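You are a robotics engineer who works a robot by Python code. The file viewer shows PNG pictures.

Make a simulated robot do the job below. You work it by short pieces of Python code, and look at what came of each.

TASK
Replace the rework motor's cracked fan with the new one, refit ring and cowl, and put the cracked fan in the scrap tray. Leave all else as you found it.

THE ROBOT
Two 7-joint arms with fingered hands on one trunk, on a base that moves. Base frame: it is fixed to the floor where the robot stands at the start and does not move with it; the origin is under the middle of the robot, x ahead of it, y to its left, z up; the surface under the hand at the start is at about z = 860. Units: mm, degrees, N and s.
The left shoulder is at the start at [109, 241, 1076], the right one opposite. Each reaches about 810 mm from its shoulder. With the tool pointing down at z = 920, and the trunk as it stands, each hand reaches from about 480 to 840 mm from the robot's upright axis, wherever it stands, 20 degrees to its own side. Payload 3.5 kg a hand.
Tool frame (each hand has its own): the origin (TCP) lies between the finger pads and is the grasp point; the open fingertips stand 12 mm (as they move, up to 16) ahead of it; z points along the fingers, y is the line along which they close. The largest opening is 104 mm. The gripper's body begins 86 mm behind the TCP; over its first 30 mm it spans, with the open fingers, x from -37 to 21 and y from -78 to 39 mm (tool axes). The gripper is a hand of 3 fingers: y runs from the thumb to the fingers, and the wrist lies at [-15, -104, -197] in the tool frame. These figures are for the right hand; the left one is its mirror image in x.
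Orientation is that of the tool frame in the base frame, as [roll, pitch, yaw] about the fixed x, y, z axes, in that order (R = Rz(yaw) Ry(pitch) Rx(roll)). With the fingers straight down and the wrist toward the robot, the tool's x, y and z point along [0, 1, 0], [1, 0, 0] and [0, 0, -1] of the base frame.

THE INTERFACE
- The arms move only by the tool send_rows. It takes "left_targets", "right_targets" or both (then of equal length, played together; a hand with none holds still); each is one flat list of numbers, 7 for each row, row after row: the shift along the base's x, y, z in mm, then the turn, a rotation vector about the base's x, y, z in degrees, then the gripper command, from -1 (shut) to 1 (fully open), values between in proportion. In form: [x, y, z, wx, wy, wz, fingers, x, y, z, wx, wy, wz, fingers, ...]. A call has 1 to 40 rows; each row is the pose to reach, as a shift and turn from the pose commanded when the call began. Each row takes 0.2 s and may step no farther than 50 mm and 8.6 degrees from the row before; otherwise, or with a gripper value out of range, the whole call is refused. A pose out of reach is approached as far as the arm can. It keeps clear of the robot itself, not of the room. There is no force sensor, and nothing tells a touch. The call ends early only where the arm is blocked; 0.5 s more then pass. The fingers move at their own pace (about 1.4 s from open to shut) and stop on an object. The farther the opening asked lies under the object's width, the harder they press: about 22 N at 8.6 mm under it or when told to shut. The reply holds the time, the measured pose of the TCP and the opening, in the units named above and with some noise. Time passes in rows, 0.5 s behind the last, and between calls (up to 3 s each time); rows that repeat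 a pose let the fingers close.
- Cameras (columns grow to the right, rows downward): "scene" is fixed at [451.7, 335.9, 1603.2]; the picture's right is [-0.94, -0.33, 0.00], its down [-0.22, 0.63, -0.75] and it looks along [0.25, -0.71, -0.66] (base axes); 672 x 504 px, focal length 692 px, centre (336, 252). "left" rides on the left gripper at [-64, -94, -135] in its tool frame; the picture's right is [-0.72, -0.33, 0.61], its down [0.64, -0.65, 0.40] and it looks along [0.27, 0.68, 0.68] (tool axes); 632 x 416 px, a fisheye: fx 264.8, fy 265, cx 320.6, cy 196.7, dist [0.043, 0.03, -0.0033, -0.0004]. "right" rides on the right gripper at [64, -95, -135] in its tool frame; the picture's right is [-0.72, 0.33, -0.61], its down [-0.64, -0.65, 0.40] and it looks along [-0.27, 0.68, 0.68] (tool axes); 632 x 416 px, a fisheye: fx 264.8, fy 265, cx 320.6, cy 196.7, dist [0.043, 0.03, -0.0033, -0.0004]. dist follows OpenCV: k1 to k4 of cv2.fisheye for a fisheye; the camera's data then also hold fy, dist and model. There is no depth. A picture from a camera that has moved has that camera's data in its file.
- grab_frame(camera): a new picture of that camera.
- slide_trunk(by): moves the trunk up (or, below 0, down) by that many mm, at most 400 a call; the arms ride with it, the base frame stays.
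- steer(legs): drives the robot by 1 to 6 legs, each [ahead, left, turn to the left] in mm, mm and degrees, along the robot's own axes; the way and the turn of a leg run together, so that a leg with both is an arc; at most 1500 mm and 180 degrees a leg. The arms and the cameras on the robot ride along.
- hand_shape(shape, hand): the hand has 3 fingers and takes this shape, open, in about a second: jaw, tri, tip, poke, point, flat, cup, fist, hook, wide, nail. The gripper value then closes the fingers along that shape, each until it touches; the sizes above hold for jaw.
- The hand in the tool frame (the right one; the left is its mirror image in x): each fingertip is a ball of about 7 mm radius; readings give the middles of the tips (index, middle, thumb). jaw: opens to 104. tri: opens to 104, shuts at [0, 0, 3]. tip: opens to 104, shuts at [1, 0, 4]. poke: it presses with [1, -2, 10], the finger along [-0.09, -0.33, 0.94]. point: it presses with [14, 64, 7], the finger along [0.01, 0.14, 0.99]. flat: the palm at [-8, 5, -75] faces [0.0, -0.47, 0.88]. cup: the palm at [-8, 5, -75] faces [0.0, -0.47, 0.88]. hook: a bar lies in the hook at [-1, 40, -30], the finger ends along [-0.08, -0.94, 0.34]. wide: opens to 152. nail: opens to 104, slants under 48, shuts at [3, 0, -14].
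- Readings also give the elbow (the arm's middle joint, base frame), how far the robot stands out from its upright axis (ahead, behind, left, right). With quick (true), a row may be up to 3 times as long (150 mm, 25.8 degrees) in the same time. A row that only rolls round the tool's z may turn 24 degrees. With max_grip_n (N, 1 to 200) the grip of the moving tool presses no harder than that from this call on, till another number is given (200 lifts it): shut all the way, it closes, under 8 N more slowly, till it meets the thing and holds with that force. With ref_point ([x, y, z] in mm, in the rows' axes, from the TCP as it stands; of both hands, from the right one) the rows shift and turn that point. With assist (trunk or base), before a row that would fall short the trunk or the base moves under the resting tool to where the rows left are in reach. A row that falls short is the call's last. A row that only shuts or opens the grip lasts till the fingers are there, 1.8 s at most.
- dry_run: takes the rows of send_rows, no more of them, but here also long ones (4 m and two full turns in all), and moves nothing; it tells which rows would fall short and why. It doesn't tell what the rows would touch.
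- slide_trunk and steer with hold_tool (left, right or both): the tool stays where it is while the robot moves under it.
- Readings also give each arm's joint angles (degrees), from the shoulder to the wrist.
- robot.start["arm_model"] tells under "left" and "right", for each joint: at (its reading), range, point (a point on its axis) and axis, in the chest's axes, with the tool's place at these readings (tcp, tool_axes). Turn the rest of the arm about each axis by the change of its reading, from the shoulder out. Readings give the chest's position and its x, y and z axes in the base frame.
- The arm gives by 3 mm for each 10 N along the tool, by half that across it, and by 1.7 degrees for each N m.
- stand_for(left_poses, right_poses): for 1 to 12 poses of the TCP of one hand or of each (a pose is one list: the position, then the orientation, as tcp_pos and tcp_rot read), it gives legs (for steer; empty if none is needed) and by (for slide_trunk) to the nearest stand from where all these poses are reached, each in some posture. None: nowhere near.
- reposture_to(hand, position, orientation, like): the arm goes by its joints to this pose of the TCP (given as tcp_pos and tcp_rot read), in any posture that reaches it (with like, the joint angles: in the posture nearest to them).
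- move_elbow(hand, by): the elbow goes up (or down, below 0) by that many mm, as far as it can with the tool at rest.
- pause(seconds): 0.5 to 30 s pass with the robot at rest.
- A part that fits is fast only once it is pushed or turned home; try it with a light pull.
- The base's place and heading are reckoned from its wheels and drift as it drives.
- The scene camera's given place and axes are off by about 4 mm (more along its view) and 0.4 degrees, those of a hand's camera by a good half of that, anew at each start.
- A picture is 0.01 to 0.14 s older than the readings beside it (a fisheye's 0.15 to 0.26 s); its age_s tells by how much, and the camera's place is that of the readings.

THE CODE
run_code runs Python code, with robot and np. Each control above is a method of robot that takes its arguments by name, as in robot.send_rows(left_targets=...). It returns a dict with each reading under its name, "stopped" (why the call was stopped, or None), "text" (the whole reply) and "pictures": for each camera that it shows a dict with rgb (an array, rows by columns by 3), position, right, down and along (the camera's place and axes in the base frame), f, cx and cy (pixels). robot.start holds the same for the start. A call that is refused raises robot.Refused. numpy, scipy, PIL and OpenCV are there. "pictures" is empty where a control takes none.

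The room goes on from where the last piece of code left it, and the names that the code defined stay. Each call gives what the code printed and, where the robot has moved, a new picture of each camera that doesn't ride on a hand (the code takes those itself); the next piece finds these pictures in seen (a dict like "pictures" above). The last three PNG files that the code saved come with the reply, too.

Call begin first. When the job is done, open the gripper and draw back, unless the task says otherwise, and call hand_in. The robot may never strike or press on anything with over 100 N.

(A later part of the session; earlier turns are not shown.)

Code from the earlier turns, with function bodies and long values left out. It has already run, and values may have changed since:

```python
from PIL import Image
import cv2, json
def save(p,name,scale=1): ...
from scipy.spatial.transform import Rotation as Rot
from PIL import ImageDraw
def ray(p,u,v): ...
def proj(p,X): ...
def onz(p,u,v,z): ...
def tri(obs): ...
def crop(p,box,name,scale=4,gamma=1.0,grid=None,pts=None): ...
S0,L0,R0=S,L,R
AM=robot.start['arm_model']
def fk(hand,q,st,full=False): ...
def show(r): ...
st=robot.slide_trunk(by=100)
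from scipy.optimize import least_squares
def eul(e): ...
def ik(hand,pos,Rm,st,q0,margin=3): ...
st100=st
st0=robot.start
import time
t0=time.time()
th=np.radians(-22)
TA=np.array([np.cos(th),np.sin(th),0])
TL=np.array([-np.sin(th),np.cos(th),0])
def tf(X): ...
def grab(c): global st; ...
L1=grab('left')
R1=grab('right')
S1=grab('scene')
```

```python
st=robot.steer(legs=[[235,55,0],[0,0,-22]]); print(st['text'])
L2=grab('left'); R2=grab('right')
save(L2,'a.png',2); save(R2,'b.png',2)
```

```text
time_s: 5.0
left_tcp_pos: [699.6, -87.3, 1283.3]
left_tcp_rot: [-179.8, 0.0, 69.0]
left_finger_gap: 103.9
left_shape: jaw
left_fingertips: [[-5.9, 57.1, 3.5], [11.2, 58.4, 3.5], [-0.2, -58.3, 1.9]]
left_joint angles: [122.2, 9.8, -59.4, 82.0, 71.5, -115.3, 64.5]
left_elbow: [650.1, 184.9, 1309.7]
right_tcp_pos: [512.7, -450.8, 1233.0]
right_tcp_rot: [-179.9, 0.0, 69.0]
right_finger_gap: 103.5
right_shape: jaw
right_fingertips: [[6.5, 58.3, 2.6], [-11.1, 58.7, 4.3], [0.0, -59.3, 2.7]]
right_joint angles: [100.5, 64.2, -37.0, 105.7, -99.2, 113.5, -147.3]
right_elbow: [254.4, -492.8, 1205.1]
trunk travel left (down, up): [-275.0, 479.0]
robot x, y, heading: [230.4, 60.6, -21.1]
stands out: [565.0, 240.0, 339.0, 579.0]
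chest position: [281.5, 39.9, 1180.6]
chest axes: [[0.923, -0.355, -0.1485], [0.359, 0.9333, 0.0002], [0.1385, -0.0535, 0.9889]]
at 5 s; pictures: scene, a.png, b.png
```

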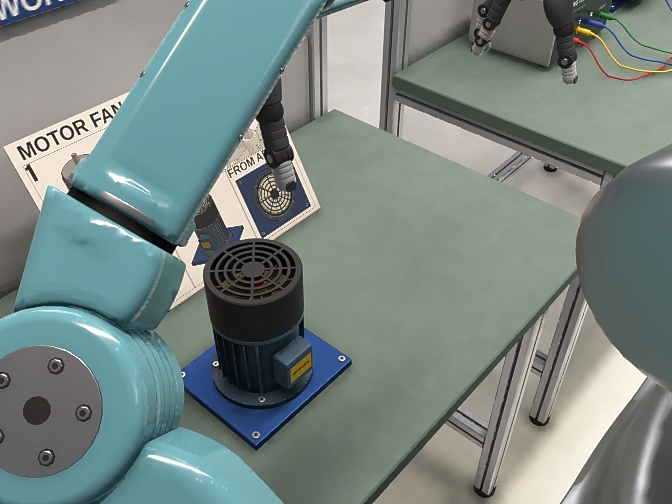

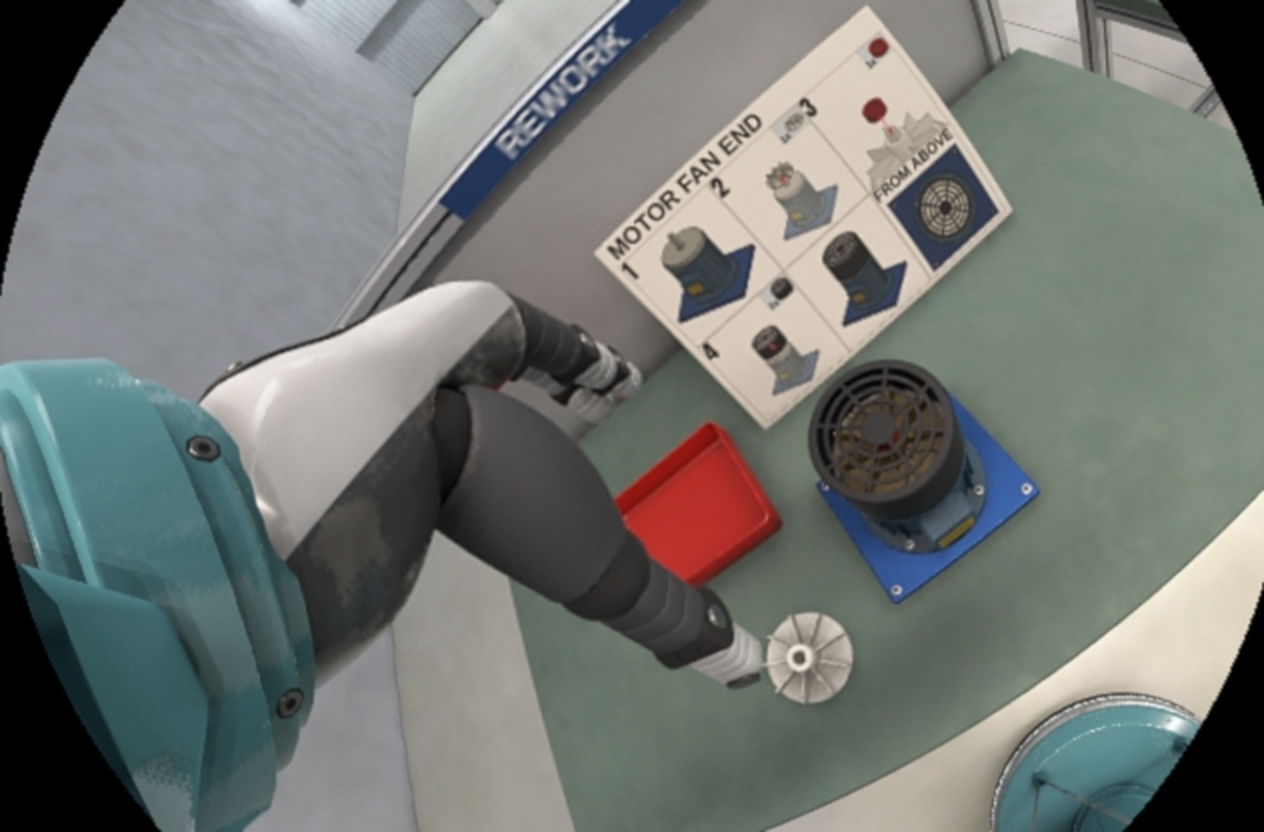

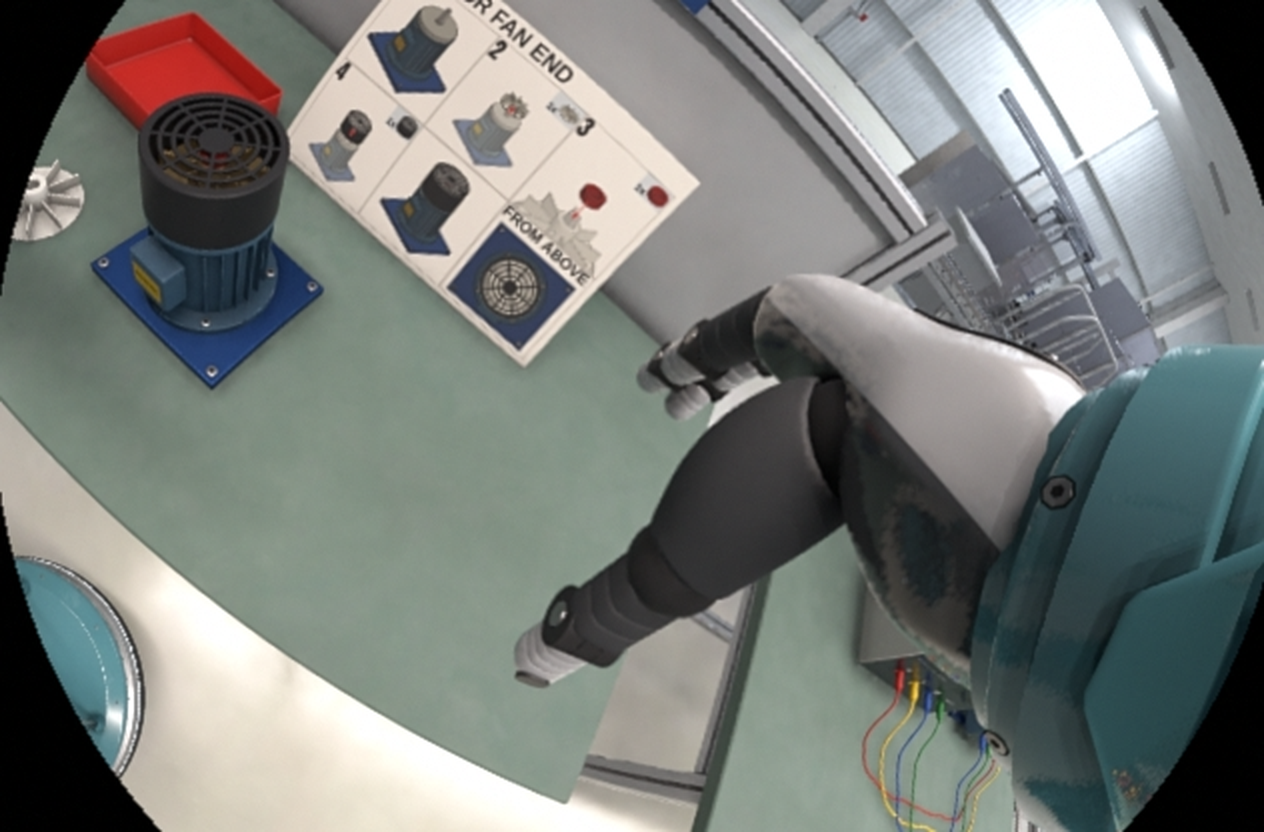

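```python
cmd={}; grip={'left':1.0,'right':1.0}
def sync(h=None):
    for k in ([h] if h else ['left','right']):
        cmd[k]=[np.array(st[k+'_tcp_pos'],float),eul(st[k+'_tcp_rot'])]
sync()
def down(yaw,tilt=0,side=0):
    # fingers down, then tilted forward by tilt about the tool's x
    return eul([180,0,yaw])@Rot.from_euler('xy',[-tilt,side],degrees=True).as_matrix()
def mkrows(h,wps,v=30,w=6):
    p0,R0_=cmd[h]; p,Rc=p0.copy(),R0_.copy(); g=grip[h]; rows=[]
    for wp in wps:
        p1=np.array(wp[0],float) if wp[0] is not None else p
        R1_=wp[1] if len(wp)>1 and wp[1] is not None else Rc
        g1=wp[2] if len(wp)>2 and wp[2] is not None else g
        rv=Rot.from_matrix(R1_@Rc.T).as_rotvec()
        n=max(1,int(np.ceil(max(np.linalg.norm(p1-p)/v,np.degrees(np.linalg.norm(rv))/w)-1e-9)))
        for i in range(1,n+1):
            pi=p+(p1-p)*i/n; Ri=Rot.from_rotvec(rv*i/n).as_matrix()@Rc
            rows.append((pi,Ri,g1))
        p,Rc,g=p1,R1_,g1
    return rows
def flat(h,rows):
    p0,R0_=cmd[h]; out=[]
    for p,Rm,g in rows: out+=list(p-p0)+list(np.degrees(Rot.from_matrix(Rm@R0_.T).as_rotvec()))+[g]
    return [float(x) for x in out]
def brief(h):
    e=np.array(st[h+'_tcp_pos'])-cmd[h][0]; er=np.degrees(Rot.from_matrix(eul(st[h+'_tcp_rot'])@cmd[h][1].T).as_rotvec())
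    print(h,'pos',st[h+'_tcp_pos'],'rot',st[h+'_tcp_rot'],'gap',st[h+'_finger_gap'],'err',e,np.round(er,1),'stop',st['stopped'])
def go(h,wps,v=30,w=6,verbose=True,**kw):
    global st
    rows=mkrows(h,wps,v,w)
    while rows:
        part,rows=rows[:40],rows[40:]
        st=robot.send_rows(**{h+'_targets':flat(h,part)},**kw)
        grip[h]=part[-1][2]
        if st['stopped']:
            print('STOPPED',st['stopped']); print(st['text']); sync(h); return False
        cmd[h]=[part[-1][0].copy(),part[-1][1].copy()]
    if verbose: brief(h)
    return True
def dry(h,wps):
    rows=mkrows(h,wps,60,12)
    r=robot.dry_run(**{h+'_targets':flat(h,rows[:40])}); print(r['text'])
def T(a,l,z): return a*TA+l*TL+np.array([0,0,z])
print(tf(cmd['left'][0]),tf(cmd['right'][0]))
dry('left',[(T(720,330,1180),down(50,20))])
print(down(68,20))
```

```text
[ 681.4  181.1 1283.3] [ 644.2 -225.9 1233. ]
every row is in reach
left fingertips at the last pose, as now bent (base frame): [[831.0, -3.0, 1197.0], [843.0, 9.0, 1197.0], [750.0, 72.0, 1158.0]]
[[ 0.4  0.9  0.3]
 [ 0.9 -0.4 -0.1]
 [ 0.   0.3 -0.9]]
at 5 s; pictures: scene
```

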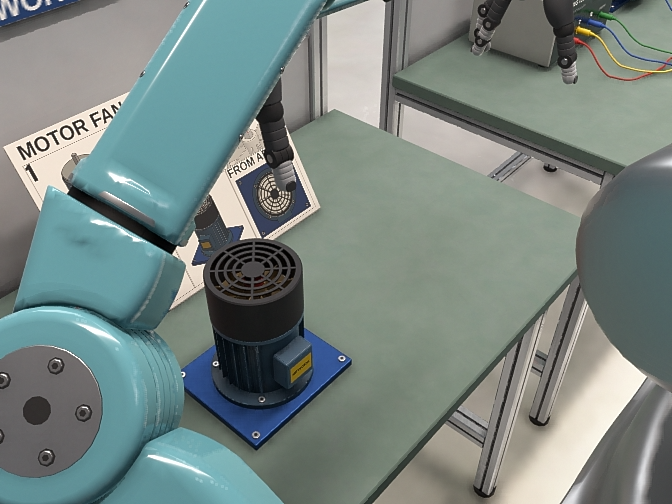

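```python
wps=[(T(720,330,1200),down(50,20)),(T(745,330,1080),down(30,30))]
dry('left',wps)
go('left',wps)
print(st['left_joint angles'],st['left_elbow'])
L3=grab('left'); save(L3,'a.png',2)
```

```text
every row is in reach
left fingertips at the last pose, as now bent (base frame): [[836.0, -20.0, 1107.0], [852.0, -13.0, 1106.0], [791.0, 71.0, 1049.0]]
left pos [815.7, 26.4, 1084.1] rot [150.0, 0.1, 29.8] gap 103.5 err [ 1.3 -0.5  4.1] [-0.   0.1 -0.2] stop None
[83.3, 65.3, -66.4, 117.0, 71.1, -36.1, 18.8] [622.0, 446.6, 1147.2]
at 8 s; pictures: scene, a.png
```

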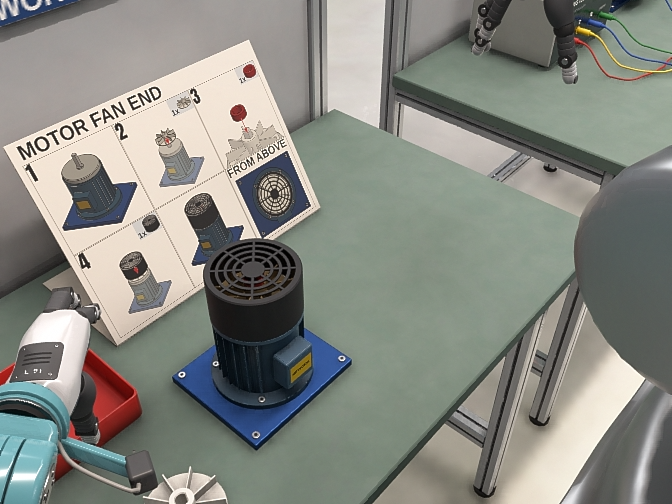

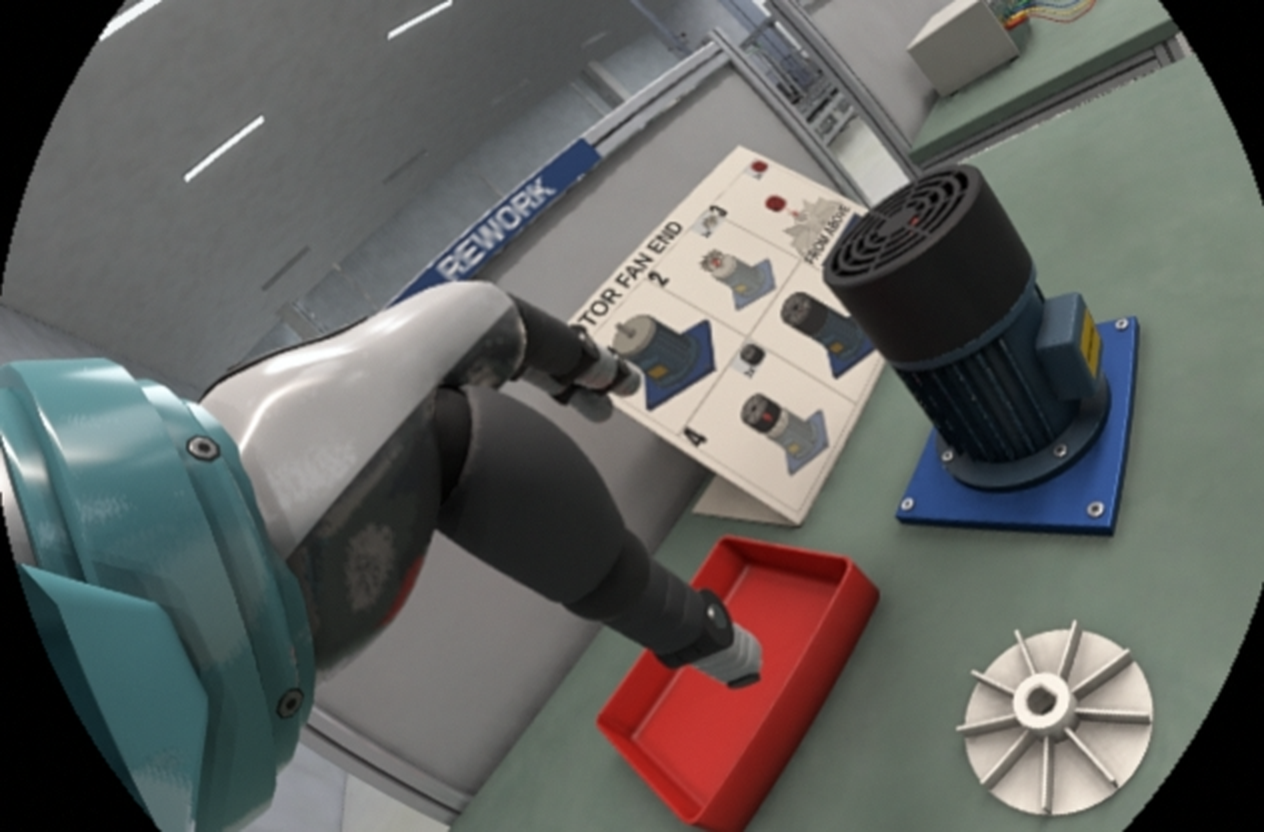

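```python
def read(t=0.5):
    global st
    st=robot.pause(seconds=t); return st
def grab(c):
    p=robot.grab_frame(camera=c)['pictures'][c]; p['st']={k:v for k,v in st.items() if k not in('pictures','text')}
    return p
read(); brief('left'); brief('right'); print(st['chest position'])
st=robot.hand_shape(shape='wide',hand='right'); print(st['right_fingertips'],st['right_finger_gap'])
M=np.array([741.6,-193.4,0])
RV=[]
for pos,Rm in [(T(700,-60,1150),down(90,10)),(T(730,20,1130),down(80,0)),(M+[0,0,1130],down(80,0))]:
    go('right',[(pos,Rm)]); read(); brief('right'); RV.append(grab('right'))
print(st['right_joint angles'],st['chest position'])
save(RV[0],'a.png',2); save(RV[2],'b.png',2); L4=grab('left'); save(L4,'c.png',2)
```

```text
left pos [816.3, 27.8, 1084.0] rot [150.0, 0.1, 29.9] gap 103.5 err [1.9 0.9 4. ] [-0.   0.1 -0.1] stop None
right pos [512.7, -450.7, 1233.1] rot [-179.9, 0.0, 69.0] gap 103.5 err [0.  0.1 0.1] [0. 0. 0.] stop None
[283.7, 37.5, 1178.3]
[[6.3, 82.0, -13.3], [-11.0, 80.6, -10.4], [1.8, -83.6, -13.3]] 150.0
right pos [625.6, -318.8, 1149.2] rot [170.1, 0.1, 90.0] gap 152.0 err [-1.  -0.9 -0.8] [-0.1  0.1 -0. ] stop None
right pos [625.3, -318.9, 1149.4] rot [170.1, 0.0, 90.0] gap 152.0 err [-1.3 -1.  -0.6] [-0.   0.1  0. ] stop None
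right pos [684.3, -255.7, 1127.5] rot [-179.9, 0.2, 80.2] gap 152.0 err [-0.  -0.8 -2.5] [-0.2  0.1  0.2] stop None
right pos [684.6, -255.5, 1127.5] rot [179.9, 0.2, 80.3] gap 152.0 err [ 0.3 -0.6 -2.5] [-0.2 -0.1  0.3] stop None
right pos [739.9, -194.7, 1128.4] rot [180.0, 0.2, 80.3] gap 152.0 err [-1.7 -1.3 -1.6] [-0.2  0.   0.3] stop None
right pos [739.9, -194.6, 1128.3] rot [179.9, 0.2, 80.3] gap 152.0 err [-1.7 -1.2 -1.7] [-0.2 -0.1  0.3] stop None
[101.8, 20.0, -65.0, 91.7, -118.4, 95.5, -127.2] [283.5, 37.7, 1176.9]
at 15 s; pictures: scene, a.png, b.png, c.png
```

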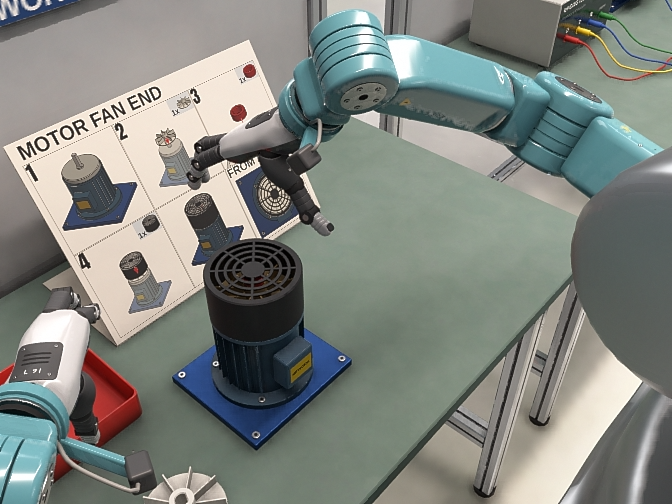

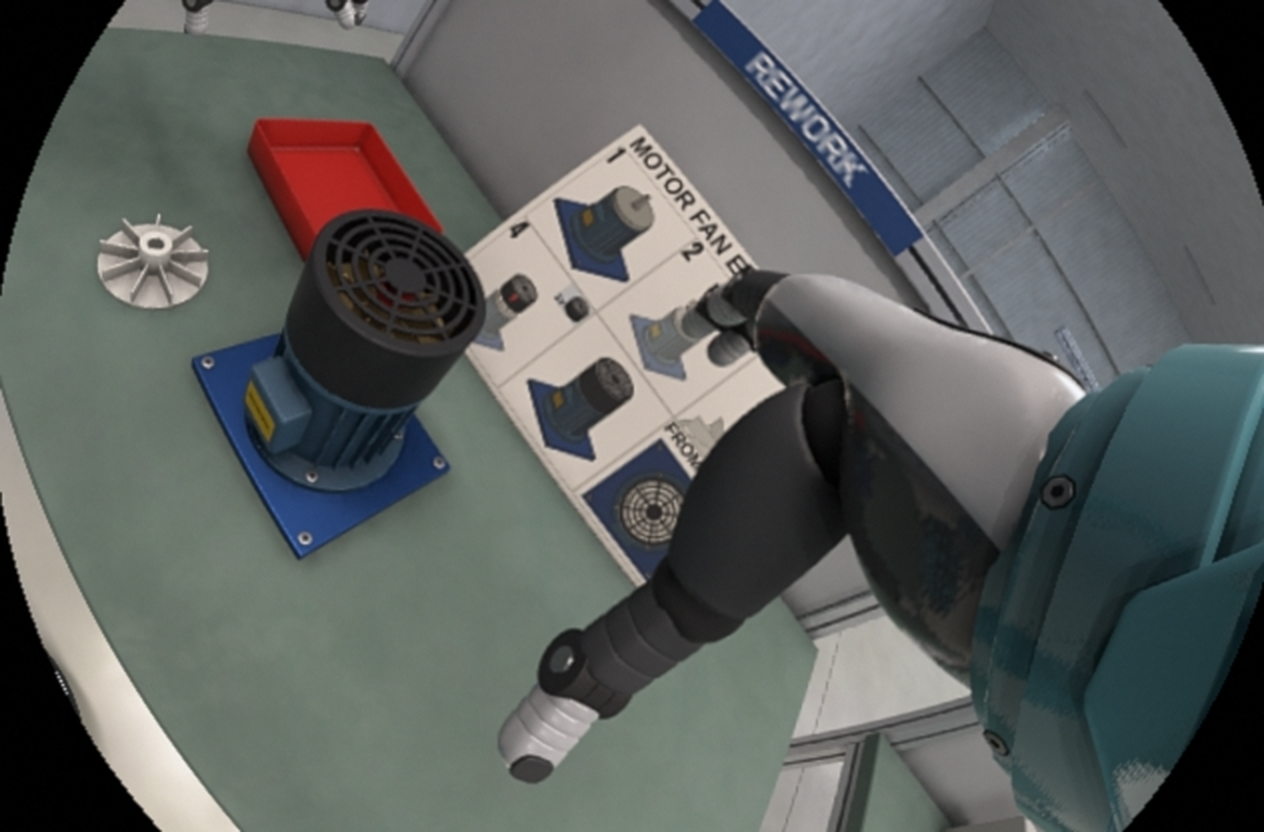

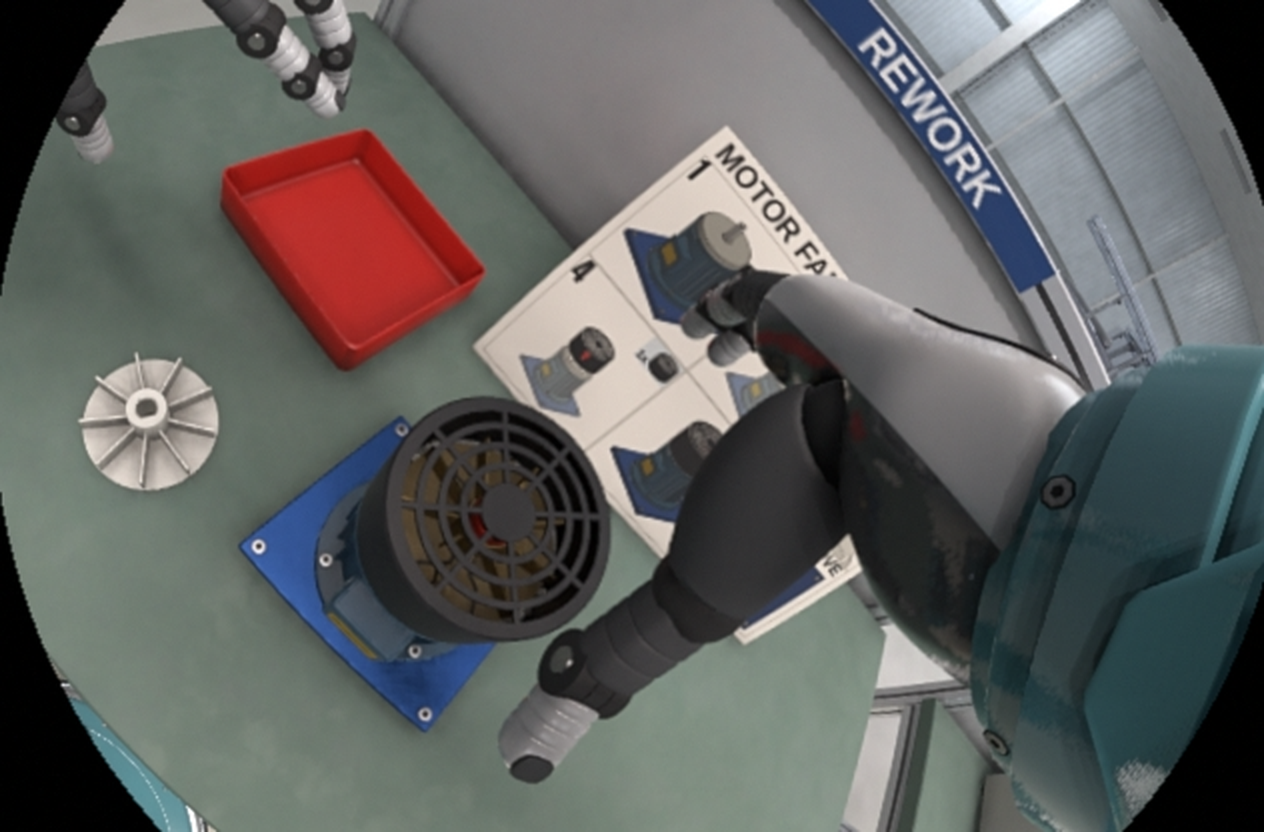

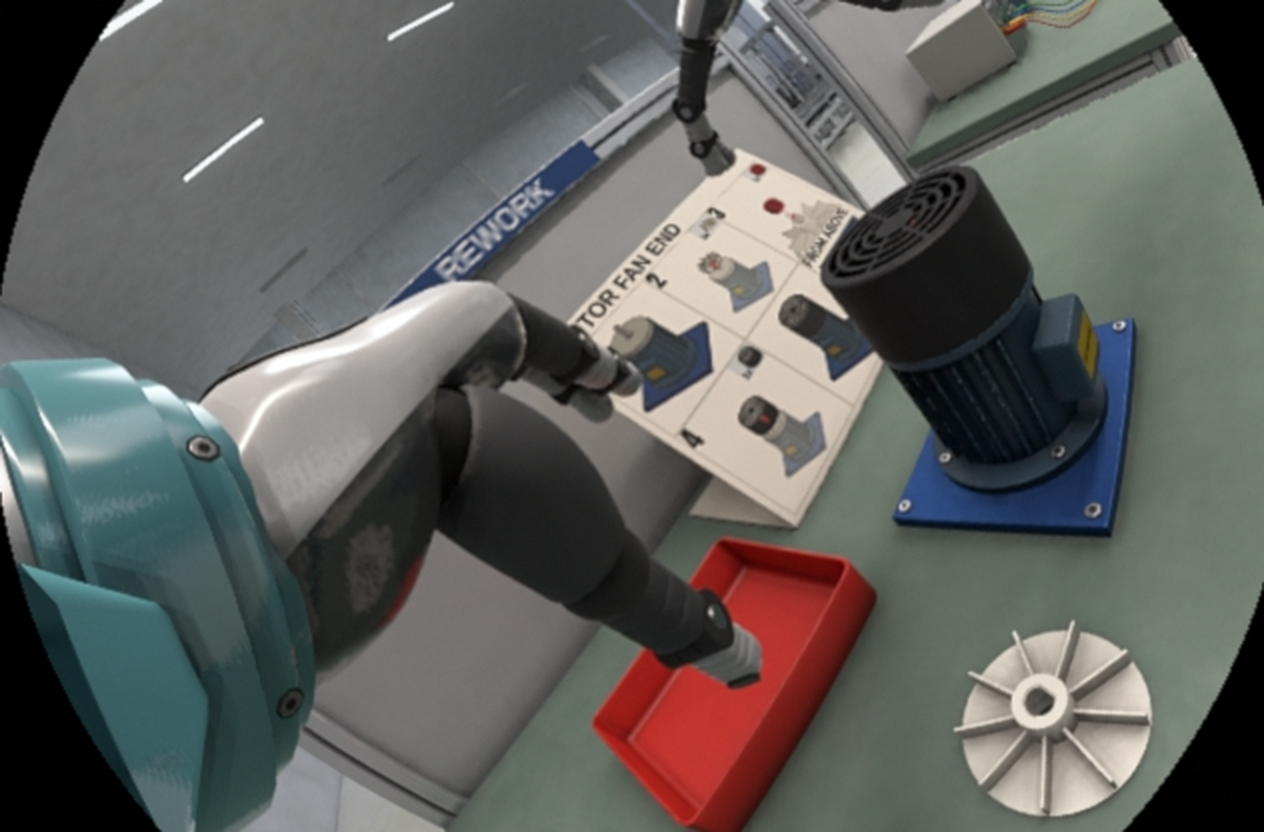

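```python
np.set_printoptions(precision=2,suppress=True)
LM={}
LM['pFL']=tri([(RV[0],104,180.5),(RV[2],129,273),(L4,546,255)])[0]
LM['pFR']=tri([(RV[0],152,269),(RV[2],212.5,357),(L4,559.5,163)])[0]
LM['pBL']=tri([(RV[2],201,214.5),(L4,452,253)])[0]
LM['pBR']=tri([(RV[0],219.5,231.5),(R2,157,143)])[0]
LM['fFL']=tri([(RV[2],162.5,280),(L4,528.5,226)])[0]
LM['fFR']=tri([(RV[0],155.5,238.5),(RV[2],207.5,325.5),(R2,103,161.5)])[0]
print(tri([(RV[0],202,137),(RV[2],254.5,256),(L4,450,110)]))
for k,v in LM.items(): print(k,v,tf(v))
def screw(p,X,rad=4.5):
    img=np.asarray(p['rgb']).astype(float); u,v=proj(p,X)
    dist=np.linalg.norm(X-p['position']); r=max(3.2,p['f']*rad/dist*1.6)
    H,W=img.shape[:2]
    if not(8<u<W-8 and 8<v<H-8): return None
    yy,xx=np.mgrid[0:H,0:W]
    for it in range(5):
        rr=np.hypot(xx-u,yy-v)
        m=rr<r+(2 if it<2 else 0); ring=(rr>=r)&(rr<r+1.5)
        ch=img[...,0]; bg=np.median(ch[ring])
        wt=np.clip(ch-bg-12,0,None)*m
        if wt.max()<40: return None
        wt=np.minimum(wt,0.45*wt.max())
        u,v=(wt*xx).sum()/wt.sum(),(wt*yy).sum()/wt.sum()
    return np.array([u,v])
def sheet(views,name,keys=None):
    keys=keys or list(LM); im=Image.new('RGB',(len(keys)*160,len(views)*160)); out=[]
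    for i,p in enumerate(views):
        o={}
        for j,k in enumerate(keys):
            q=screw(p,LM[k]); q0=proj(p,LM[k])
            c=q if q is not None else q0
            if not np.all(np.isfinite(c)): continue
            b=(int(c[0])-10,int(c[1])-10,int(c[0])+10,int(c[1])+10)
            t=crop(p,b,None,8,pts=[q] if q is not None else None); ImageDraw.Draw(t).text((2,2),'%d %s'%(i,k),fill=(255,255,0)); im.paste(t,(j*160,i*160))
            if q is not None: o[k]=q
        out.append(o)
    im.save(name); return out
S4=grab('scene')
views=[R2,RV[0],RV[1],RV[2],L2,L3,L4,S4]
obs=sheet(views,'a.png')
```

```text
(array([ 749.8 , -184.69, 1049.54]), [1.2, 1.3, 0.6])
pFL [714.62 -86.4  877.21] [694.95 187.59 877.21]
pFR [ 658.35 -234.52  875.17] [698.27  29.18 875.17]
pBL [ 843.63 -134.53  880.01] [832.59 191.29 880.01]
pBR [ 797.42 -285.19  858.46] [846.18  34.3  858.46]
fFL [ 727.07 -128.67  889.54] [722.33 153.06 889.54]
fFR [ 696.09 -210.29  879.13] [724.18  65.78 879.13]
at 15 s; pictures: a.png
```

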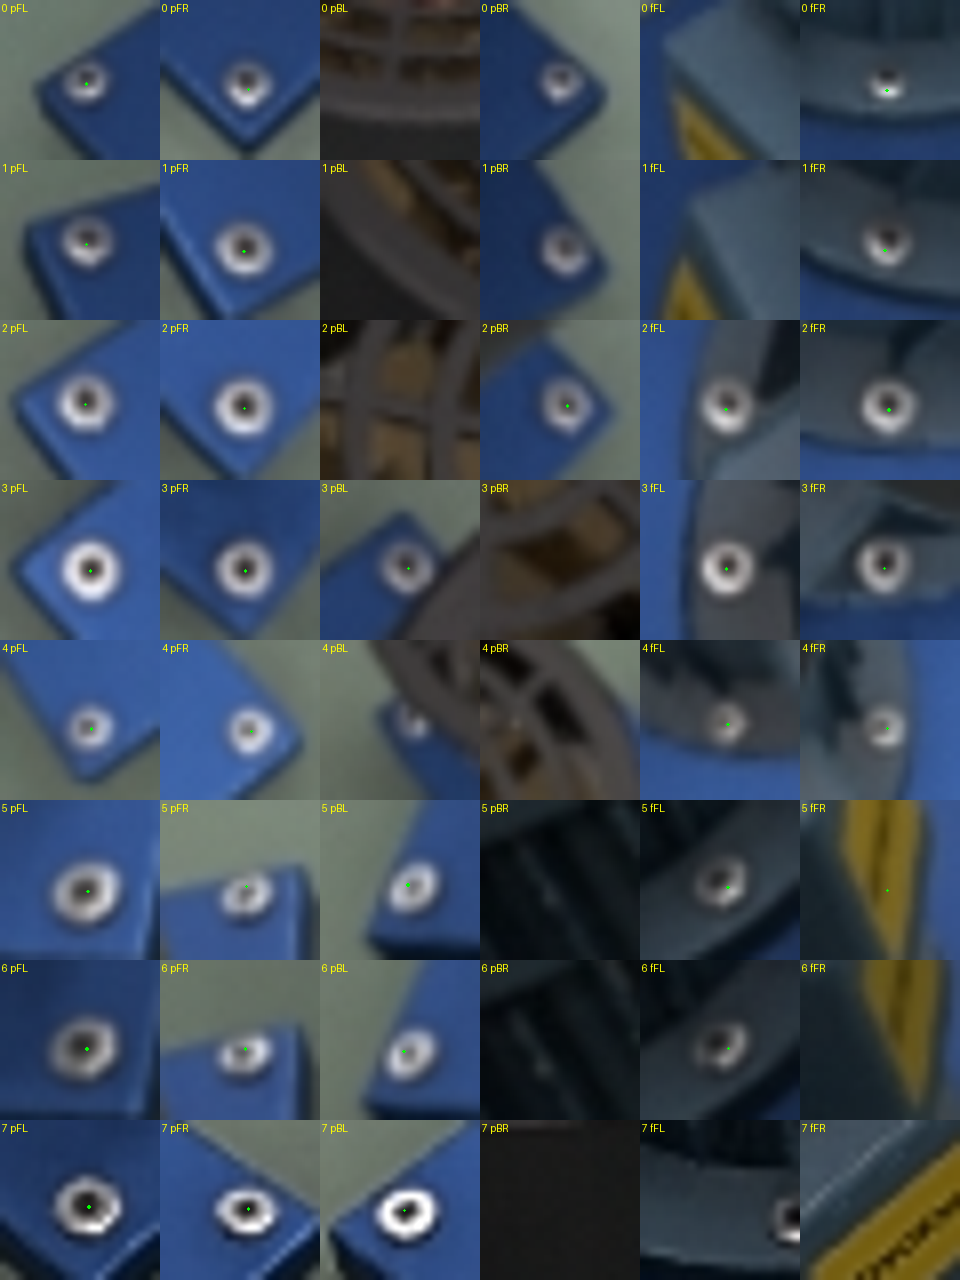

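```python
M=np.array([749.8,-184.7,0])
poses=[(M+T(-10,-20,1130),down(110,10)),(M+T(-20,-40,1130),down(130,15)),(M+T(-40,-90,1110),down(110,30)),(M+T(-60,-20,1130),down(75,25)),(M+T(-40,20,1140),down(50,10)),(M+T(0,30,1140),down(35,0)),(M+T(-30,-60,1130),down(60,5,-10)),(M+T(0,0,1110),down(80,0))]
dry('right',poses)
for pos,Rm in poses:
    if not go('right',[(pos,Rm)]): break
    read(); RV.append(grab('right'))
def mosaic(views,name,cols=3,scale=0.75):
    w,h=int(632*scale),int(416*scale); rows=(len(views)+cols-1)//cols
    im=Image.new('RGB',(w*cols,h*rows))
    for i,p in enumerate(views): im.paste(Image.fromarray(np.asarray(p['rgb'])).resize((w,h)),((i%cols)*w,(i//cols)*h))
    im.save(name)
mosaic(RV[3:],'a.png')
```

```text
right hand would fall short: row 5, 6 (row 5: joint 7 at its end (1 is at the shoulder); short by 9.0 mm and 8.0 degrees; another posture of the arm reaches the last pose; with assist the robot looks for a place from which the rows are in reach)
right fingertips at the last pose, as now bent (base frame): [[832.0, -193.0, 1125.0], [830.0, -210.0, 1123.0], [667.0, -170.0, 1125.0]]
right pos [731.9, -200.3, 1129.6] rot [170.0, -0.2, 110.1] gap 152.0 err [-1.14 -0.8  -0.4 ] [0.2 0.1 0.1] stop None
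right pos [723.3, -210.3, 1129.6] rot [166.9, -0.1, 122.2] gap 152.0 err [ 7.03  4.   -0.4 ] [-1.   1.6 -7.8] stop None
right pos [685.4, -251.3, 1109.7] rot [152.0, -2.3, 102.3] gap 152.0 err [ 6.4   1.86 -0.3 ] [ 1.7  2.6 -7.7] stop None
right pos [692.8, -176.6, 1127.9] rot [157.2, -1.8, 67.1] gap 152.0 err [ 6.12  4.17 -2.1 ] [ 2.4  1.5 -7.9] stop None
right pos [725.9, -144.8, 1141.4] rot [172.0, 0.3, 42.3] gap 152.0 err [5.7  6.37 1.4 ] [ 1.2  1.7 -7.7] stop None
right pos [766.1, -149.9, 1140.6] rot [-178.3, 1.8, 27.2] gap 152.0 err [5.06 6.98 0.6 ] [ 0.5  2.4 -7.8] stop None
right pos [705.1, -223.8, 1128.3] rot [175.3, 11.2, 52.0] gap 152.0 err [ 5.59  5.29 -1.7 ] [-0.8  0.9 -8.1] stop None
right pos [756.0, -179.4, 1109.4] rot [-178.2, 1.7, 72.4] gap 152.0 err [ 6.2  5.3 -0.6] [-1.2  2.2 -7.6] stop None
at 31 s; pictures: scene, a.png
```

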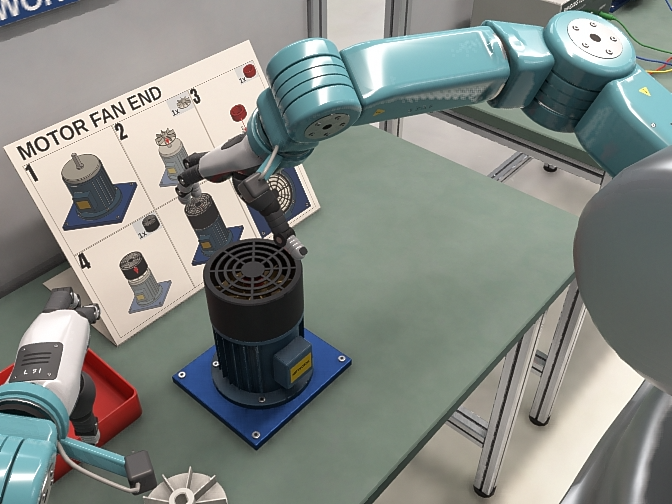

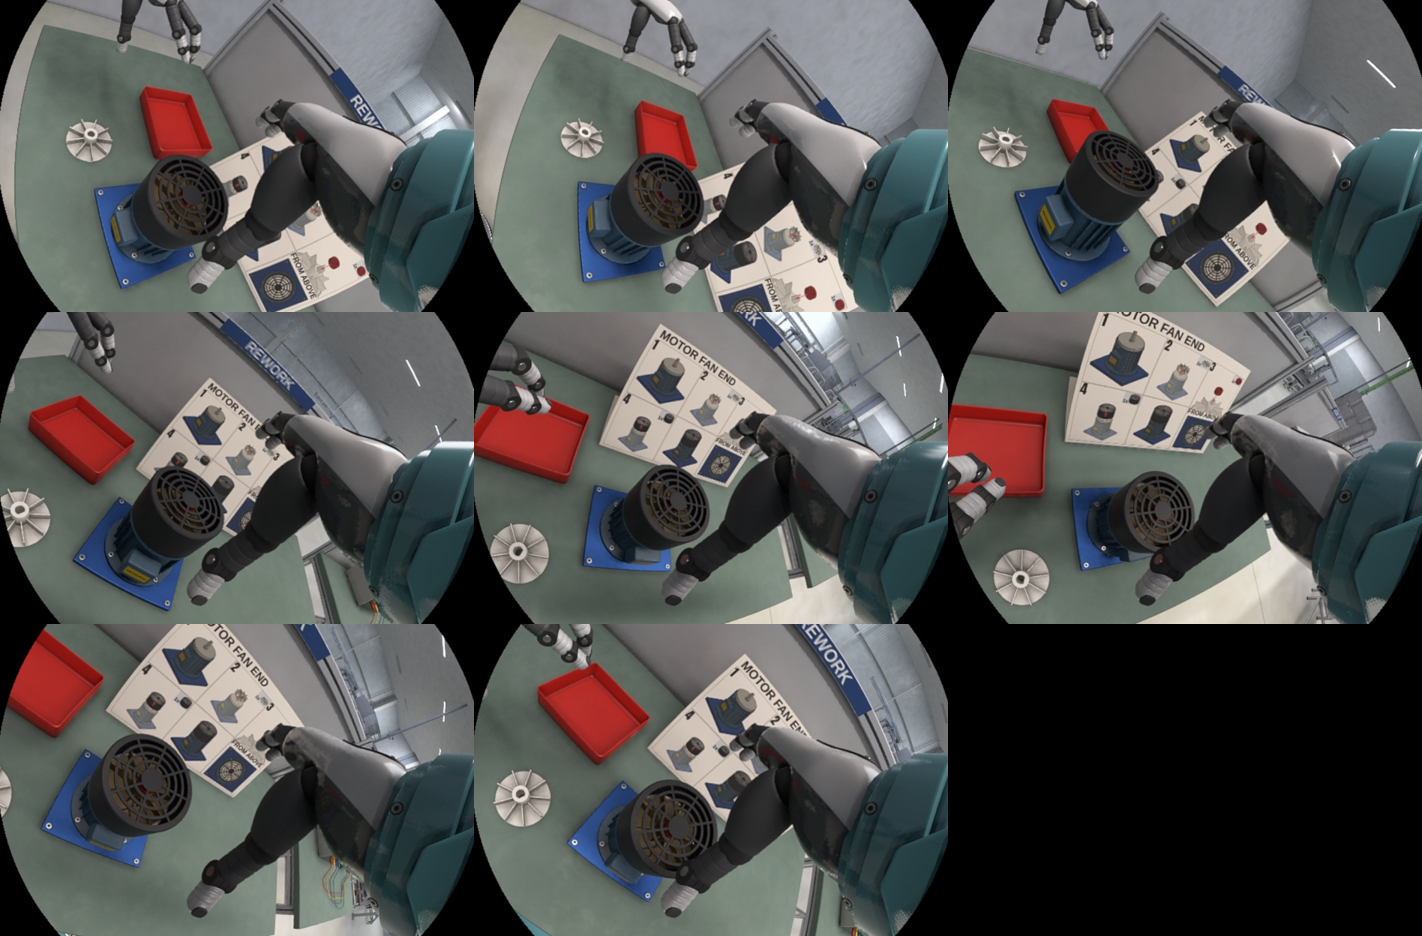

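```python
sync('right')
_go=go
def go(h,wps,v=30,w=6,verbose=True,**kw):
    global st
    rows=mkrows(h,wps,v,w)
    while rows:
        part,rows=rows[:40],rows[40:]
        st=robot.send_rows(**{h+'_targets':flat(h,part)},**kw)
        grip[h]=part[-1][2]
        extra=[l for l in st['text'].split('\n') if not l.startswith(('time_s','left_','right_','trunk travel','robot x','stands out','chest '))]
        if extra and any(x.strip() for x in extra): print('NOTE',extra)
        if st['stopped'] or 'short' in st['text']:
            print('STOPPED',st['stopped']); brief(h); sync(h); return False
        cmd[h]=[part[-1][0].copy(),part[-1][1].copy()]
    if verbose: brief(h)
    return True
def rect(p,o,ex,ey,w,h,res=1.0):
    xs=(np.arange(int(w/res))*res); ys=(np.arange(int(h/res))*res)
    X=o[None,None]+xs[None,:,None]*ex+ys[:,None,None]*ey
    uv=proj(p,X).astype(np.float32)
    return cv2.remap(np.asarray(p['rgb']),uv[...,0],uv[...,1],cv2.INTER_CUBIC),uv
cTL=tri([(R2,0,0)][:0]+[(RV[0],320,62),(RV[2],363,63),(L2,297,126)]); cBL=tri([(RV[2],236,173),(L2,382,214),(L4,397,263)]); cBR=tri([(R2,262,183),(L2,506,105),(RV[2],373,322)]); cTR=tri([(R2,349.5,91.5),(L2,433,2),(L4,369,74)])
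print(cTL,cTR,cBL,cBR)
co=cTL[0]; cex=(cTR[0]-cTL[0]+cBR[0]-cBL[0]); cex/=np.linalg.norm(cex); cey=(cBL[0]-cTL[0]+cBR[0]-cTR[0]); cey-=cex*(cey@cex); cey/=np.linalg.norm(cey)
views=[R2]+RV+[L2,L3,L4,S4]; kinds=['right']*(1+len(RV))+['left']*3+['scene']
im=Image.new('RGB',(420*4,300*4))
for i,p in enumerate(views):
    a,_=rect(p,co,cex,cey,420,300); im.paste(Image.fromarray(a),((i%4)*420,(i//4)*300))
im.save('a.png')
```

```text
(array([1100.58, -209.31, 1121.33]), [2.0, 1.4, 3.3]) (array([ 950.95, -600.39, 1123.33]), [2.6, 1.8, 0.8]) (array([ 957.85, -155.49,  870.63]), [4.4, 3.3, 1.6]) (array([ 811.51, -546.54,  864.66]), [1.3, 2.2, 1.0])
at 31 s; pictures: a.png
```

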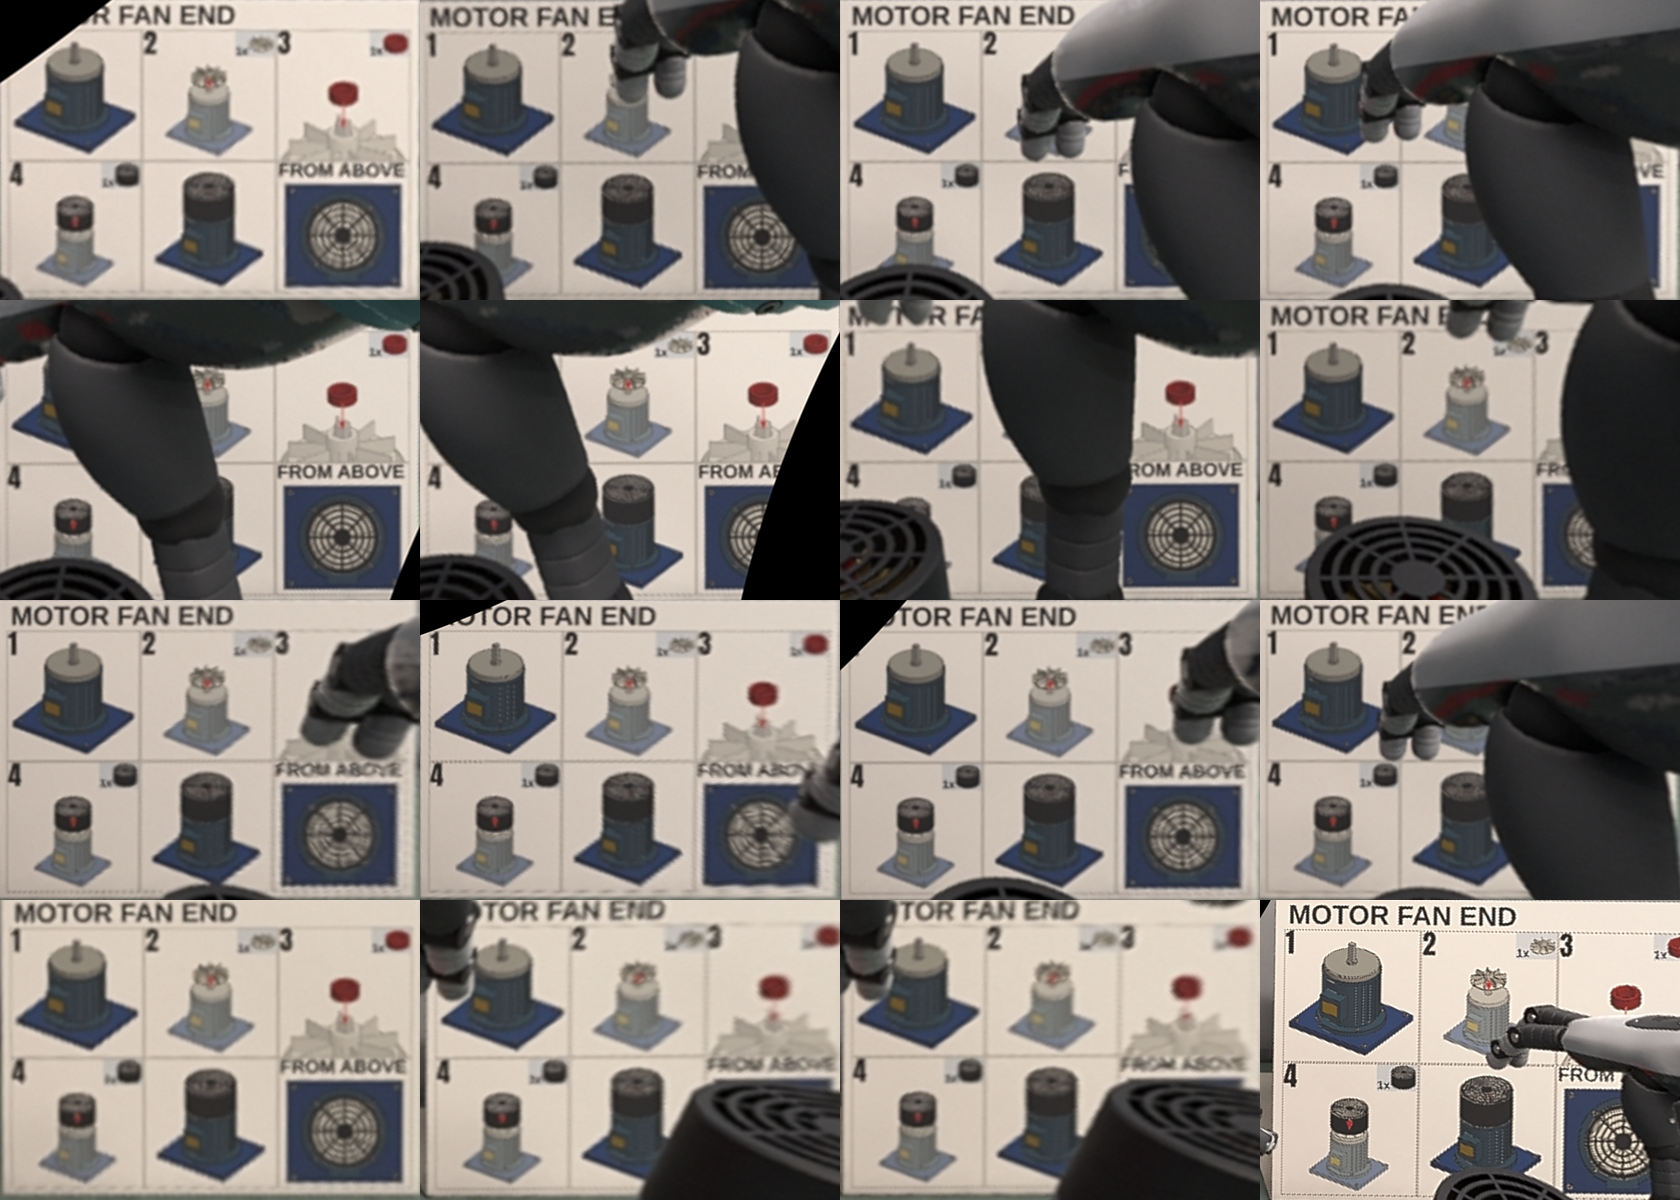

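```python
from scipy.ndimage import gaussian_filter, map_coordinates
def gray(a): return np.asarray(a).astype(np.float32).mean(-1)
ref,refuv=rect(L2,co,cex,cey,420,300); ref=gray(ref)
feat={'M':(30,16),'FAN':(130,16),'END':(210,16),'one':(20,45),'two':(152,44),'three':(282,44),'ringicon':(392,46),'ring':(345,92),'shaft':(77,58),'ylw1':(55,110),'fan2':(212,80),'four':(22,176),'cowlicon':(122,177),'cowl4':(76,215),'cowl5':(210,190),'from':(300,172),'above':(380,172),'grid':(344,236),'tip1':(98,143),'tip5':(228,275)}
def cardobs(p,search=16):
    a,uv=rect(p,co-20*cex-20*cey,cex,cey,460,340); a=gaussian_filter(gray(a),0.6); o={}
    for k,(x,y) in feat.items():
        h=14; t=ref[y-h:y+h+1,x-h:x+h+1]
        x0,y0=max(0,x+20-h-search),max(0,y+20-h-search)
        w=a[y0:y+20+h+search+1,x0:x+20+h+search+1]
        c=cv2.matchTemplate(w,t,cv2.TM_CCOEFF_NORMED); j,i=np.unravel_index(c.argmax(),c.shape)
        if c.max()<0.88 or i in(0,c.shape[1]-1) or j in(0,c.shape[0]-1): continue
        dx=(c[j,i-1]-c[j,i+1])/(2*(c[j,i-1]-2*c[j,i]+c[j,i+1])); dy=(c[j-1,i]-c[j+1,i])/(2*(c[j-1,i]-2*c[j,i]+c[j+1,i]))
        o[k]=proj(p,co+(x0+i+dx+h-20)*cex+(y0+j+dy+h-20)*cey)
    return o
def screw2(p,X):
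    q=screw(p,X)
    if q is None: return None
    g=gaussian_filter(np.asarray(p['rgb'])[...,0].astype(float),0.5)
    rpx=p['f']*3.2/np.linalg.norm(X-p['position'])
    best=None
    ang=np.linspace(0,2*np.pi,16,endpoint=False)
    for du in np.arange(-1.5,1.51,.1):
        for dv in np.arange(-1.5,1.51,.1):
            u,v=q[0]+du,q[1]+dv
            pts=proj(p,X+3.2*np.c_[np.cos(ang),np.sin(ang),0*ang])-proj(p,X)
            rg=map_coordinates(g,[v+pts[:,1],u+pts[:,0]],order=1); c=map_coordinates(g,[v+pts[:,1]*.25,u+pts[:,0]*.25],order=1)
            s=np.log(rg+5).mean()-np.log(c+5).mean()
            if best is None or s>best[0]: best=(s,u,v)
    return np.array(best[1:]) if best[0]>0.08 else None
for k in ['pBR','pBL','pFL','pFR']: LM[k][2]=872
OBS=[]
t0=time.time()
views=[R2]+RV+[L2,L3,L4,S1]
for p,kd in zip(views,kinds):
    o=cardobs(p,20 if kd=='scene' else 12)
    for k in LM:
        X=LM[k] if kd!='scene' else LM[k]-np.array([7,7,0])
        q=screw2(p,X)
        if q is not None: o[k]=q
    OBS.append(o); print(kd,list(o))
print(time.time()-t0)
```

```text
right ['FAN', 'END', 'two', 'three', 'ringicon', 'ring', 'shaft', 'ylw1', 'fan2', 'four', 'cowlicon', 'cowl4', 'cowl5', 'from', 'above', 'grid', 'tip1', 'tip5', 'pFL', 'pFR', 'fFR']
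right ['M', 'FAN', 'one', 'two', 'shaft', 'ylw1', 'four', 'cowlicon', 'cowl4', 'cowl5', 'from', 'grid', 'tip1', 'tip5', 'pFL', 'pFR', 'fFR']
right ['M', 'FAN', 'END', 'one', 'two', 'shaft', 'ylw1', 'four', 'cowlicon', 'cowl4', 'cowl5', 'tip1', 'tip5', 'pFL', 'pFR', 'fFL', 'fFR']
right ['M', 'FAN', 'one', 'shaft', 'ylw1', 'four', 'cowlicon', 'cowl4', 'tip1', 'tip5', 'pFL', 'pFR', 'pBL', 'fFL', 'fFR']
right ['ringicon', 'ring', 'ylw1', 'four', 'cowl4', 'from', 'above', 'grid', 'pFL', 'pFR', 'fFL', 'fFR']
right ['three', 'ringicon', 'ring', 'fan2', 'four', 'cowl4', 'cowl5', 'from', 'tip5', 'pFL', 'pFR', 'pBL', 'fFR']
right ['FAN', 'one', 'ring', 'shaft', 'ylw1', 'four', 'cowlicon', 'above', 'grid', 'tip1', 'pFL', 'pFR', 'pBR', 'fFR']
right ['M', 'FAN', 'one', 'two', 'three', 'shaft', 'ylw1', 'fan2', 'four', 'cowlicon', 'cowl5', 'tip1', 'pFL', 'pFR', 'pBL', 'fFL', 'fFR']
right ['M', 'FAN', 'END', 'one', 'two', 'three', 'shaft', 'ylw1', 'fan2', 'four', 'cowlicon', 'cowl4', 'cowl5', 'from', 'above', 'grid', 'tip1', 'pFL', 'pFR', 'pBL', 'fFL']
right ['FAN', 'END', 'one', 'two', 'three', 'ringicon', 'ring', 'shaft', 'ylw1', 'fan2', 'four', 'cowlicon', 'cowl4', 'cowl5', 'from', 'grid', 'tip1', 'tip5', 'pFL', 'pBL', 'fFL']
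right ['FAN', 'END', 'two', 'three', 'shaft', 'ylw1', 'fan2', 'four', 'cowlicon', 'cowl4', 'cowl5', 'from', 'above', 'grid', 'tip1', 'tip5', 'pFL', 'pFR', 'pBL', 'fFL', 'fFR']
right ['M', 'FAN', 'one', 'two', 'shaft', 'ylw1', 'four', 'cowlicon', 'cowl4', 'cowl5', 'tip1', 'tip5', 'pFL', 'pFR', 'pBL', 'fFL']
left ['M', 'FAN', 'END', 'one', 'two', 'three', 'ringicon', 'ring', 'shaft', 'ylw1', 'fan2', 'four', 'cowlicon', 'cowl4', 'cowl5', 'from', 'above', 'grid', 'tip1', 'tip5', 'pFL', 'pFR']
left ['FAN', 'END', 'two', 'three', 'ringicon', 'ring', 'shaft', 'ylw1', 'fan2', 'four', 'cowlicon', 'cowl4', 'cowl5', 'from', 'above', 'tip1', 'pFL', 'pFR', 'pBL', 'fFL', 'fFR']
left ['FAN', 'END', 'two', 'three', 'ringicon', 'ring', 'shaft', 'fan2', 'four', 'cowlicon', 'cowl4', 'cowl5', 'from', 'above', 'tip1', 'pFL', 'pFR', 'pBL', 'fFL']
scene ['FAN', 'END', 'one', 'two', 'shaft', 'ylw1', 'four', 'cowlicon', 'cowl4', 'tip1', 'pFL', 'pFR', 'pBL', 'fFL', 'fFR']
30.170676231384277
at 31 s; pictures: none, as the robot has not moved
```

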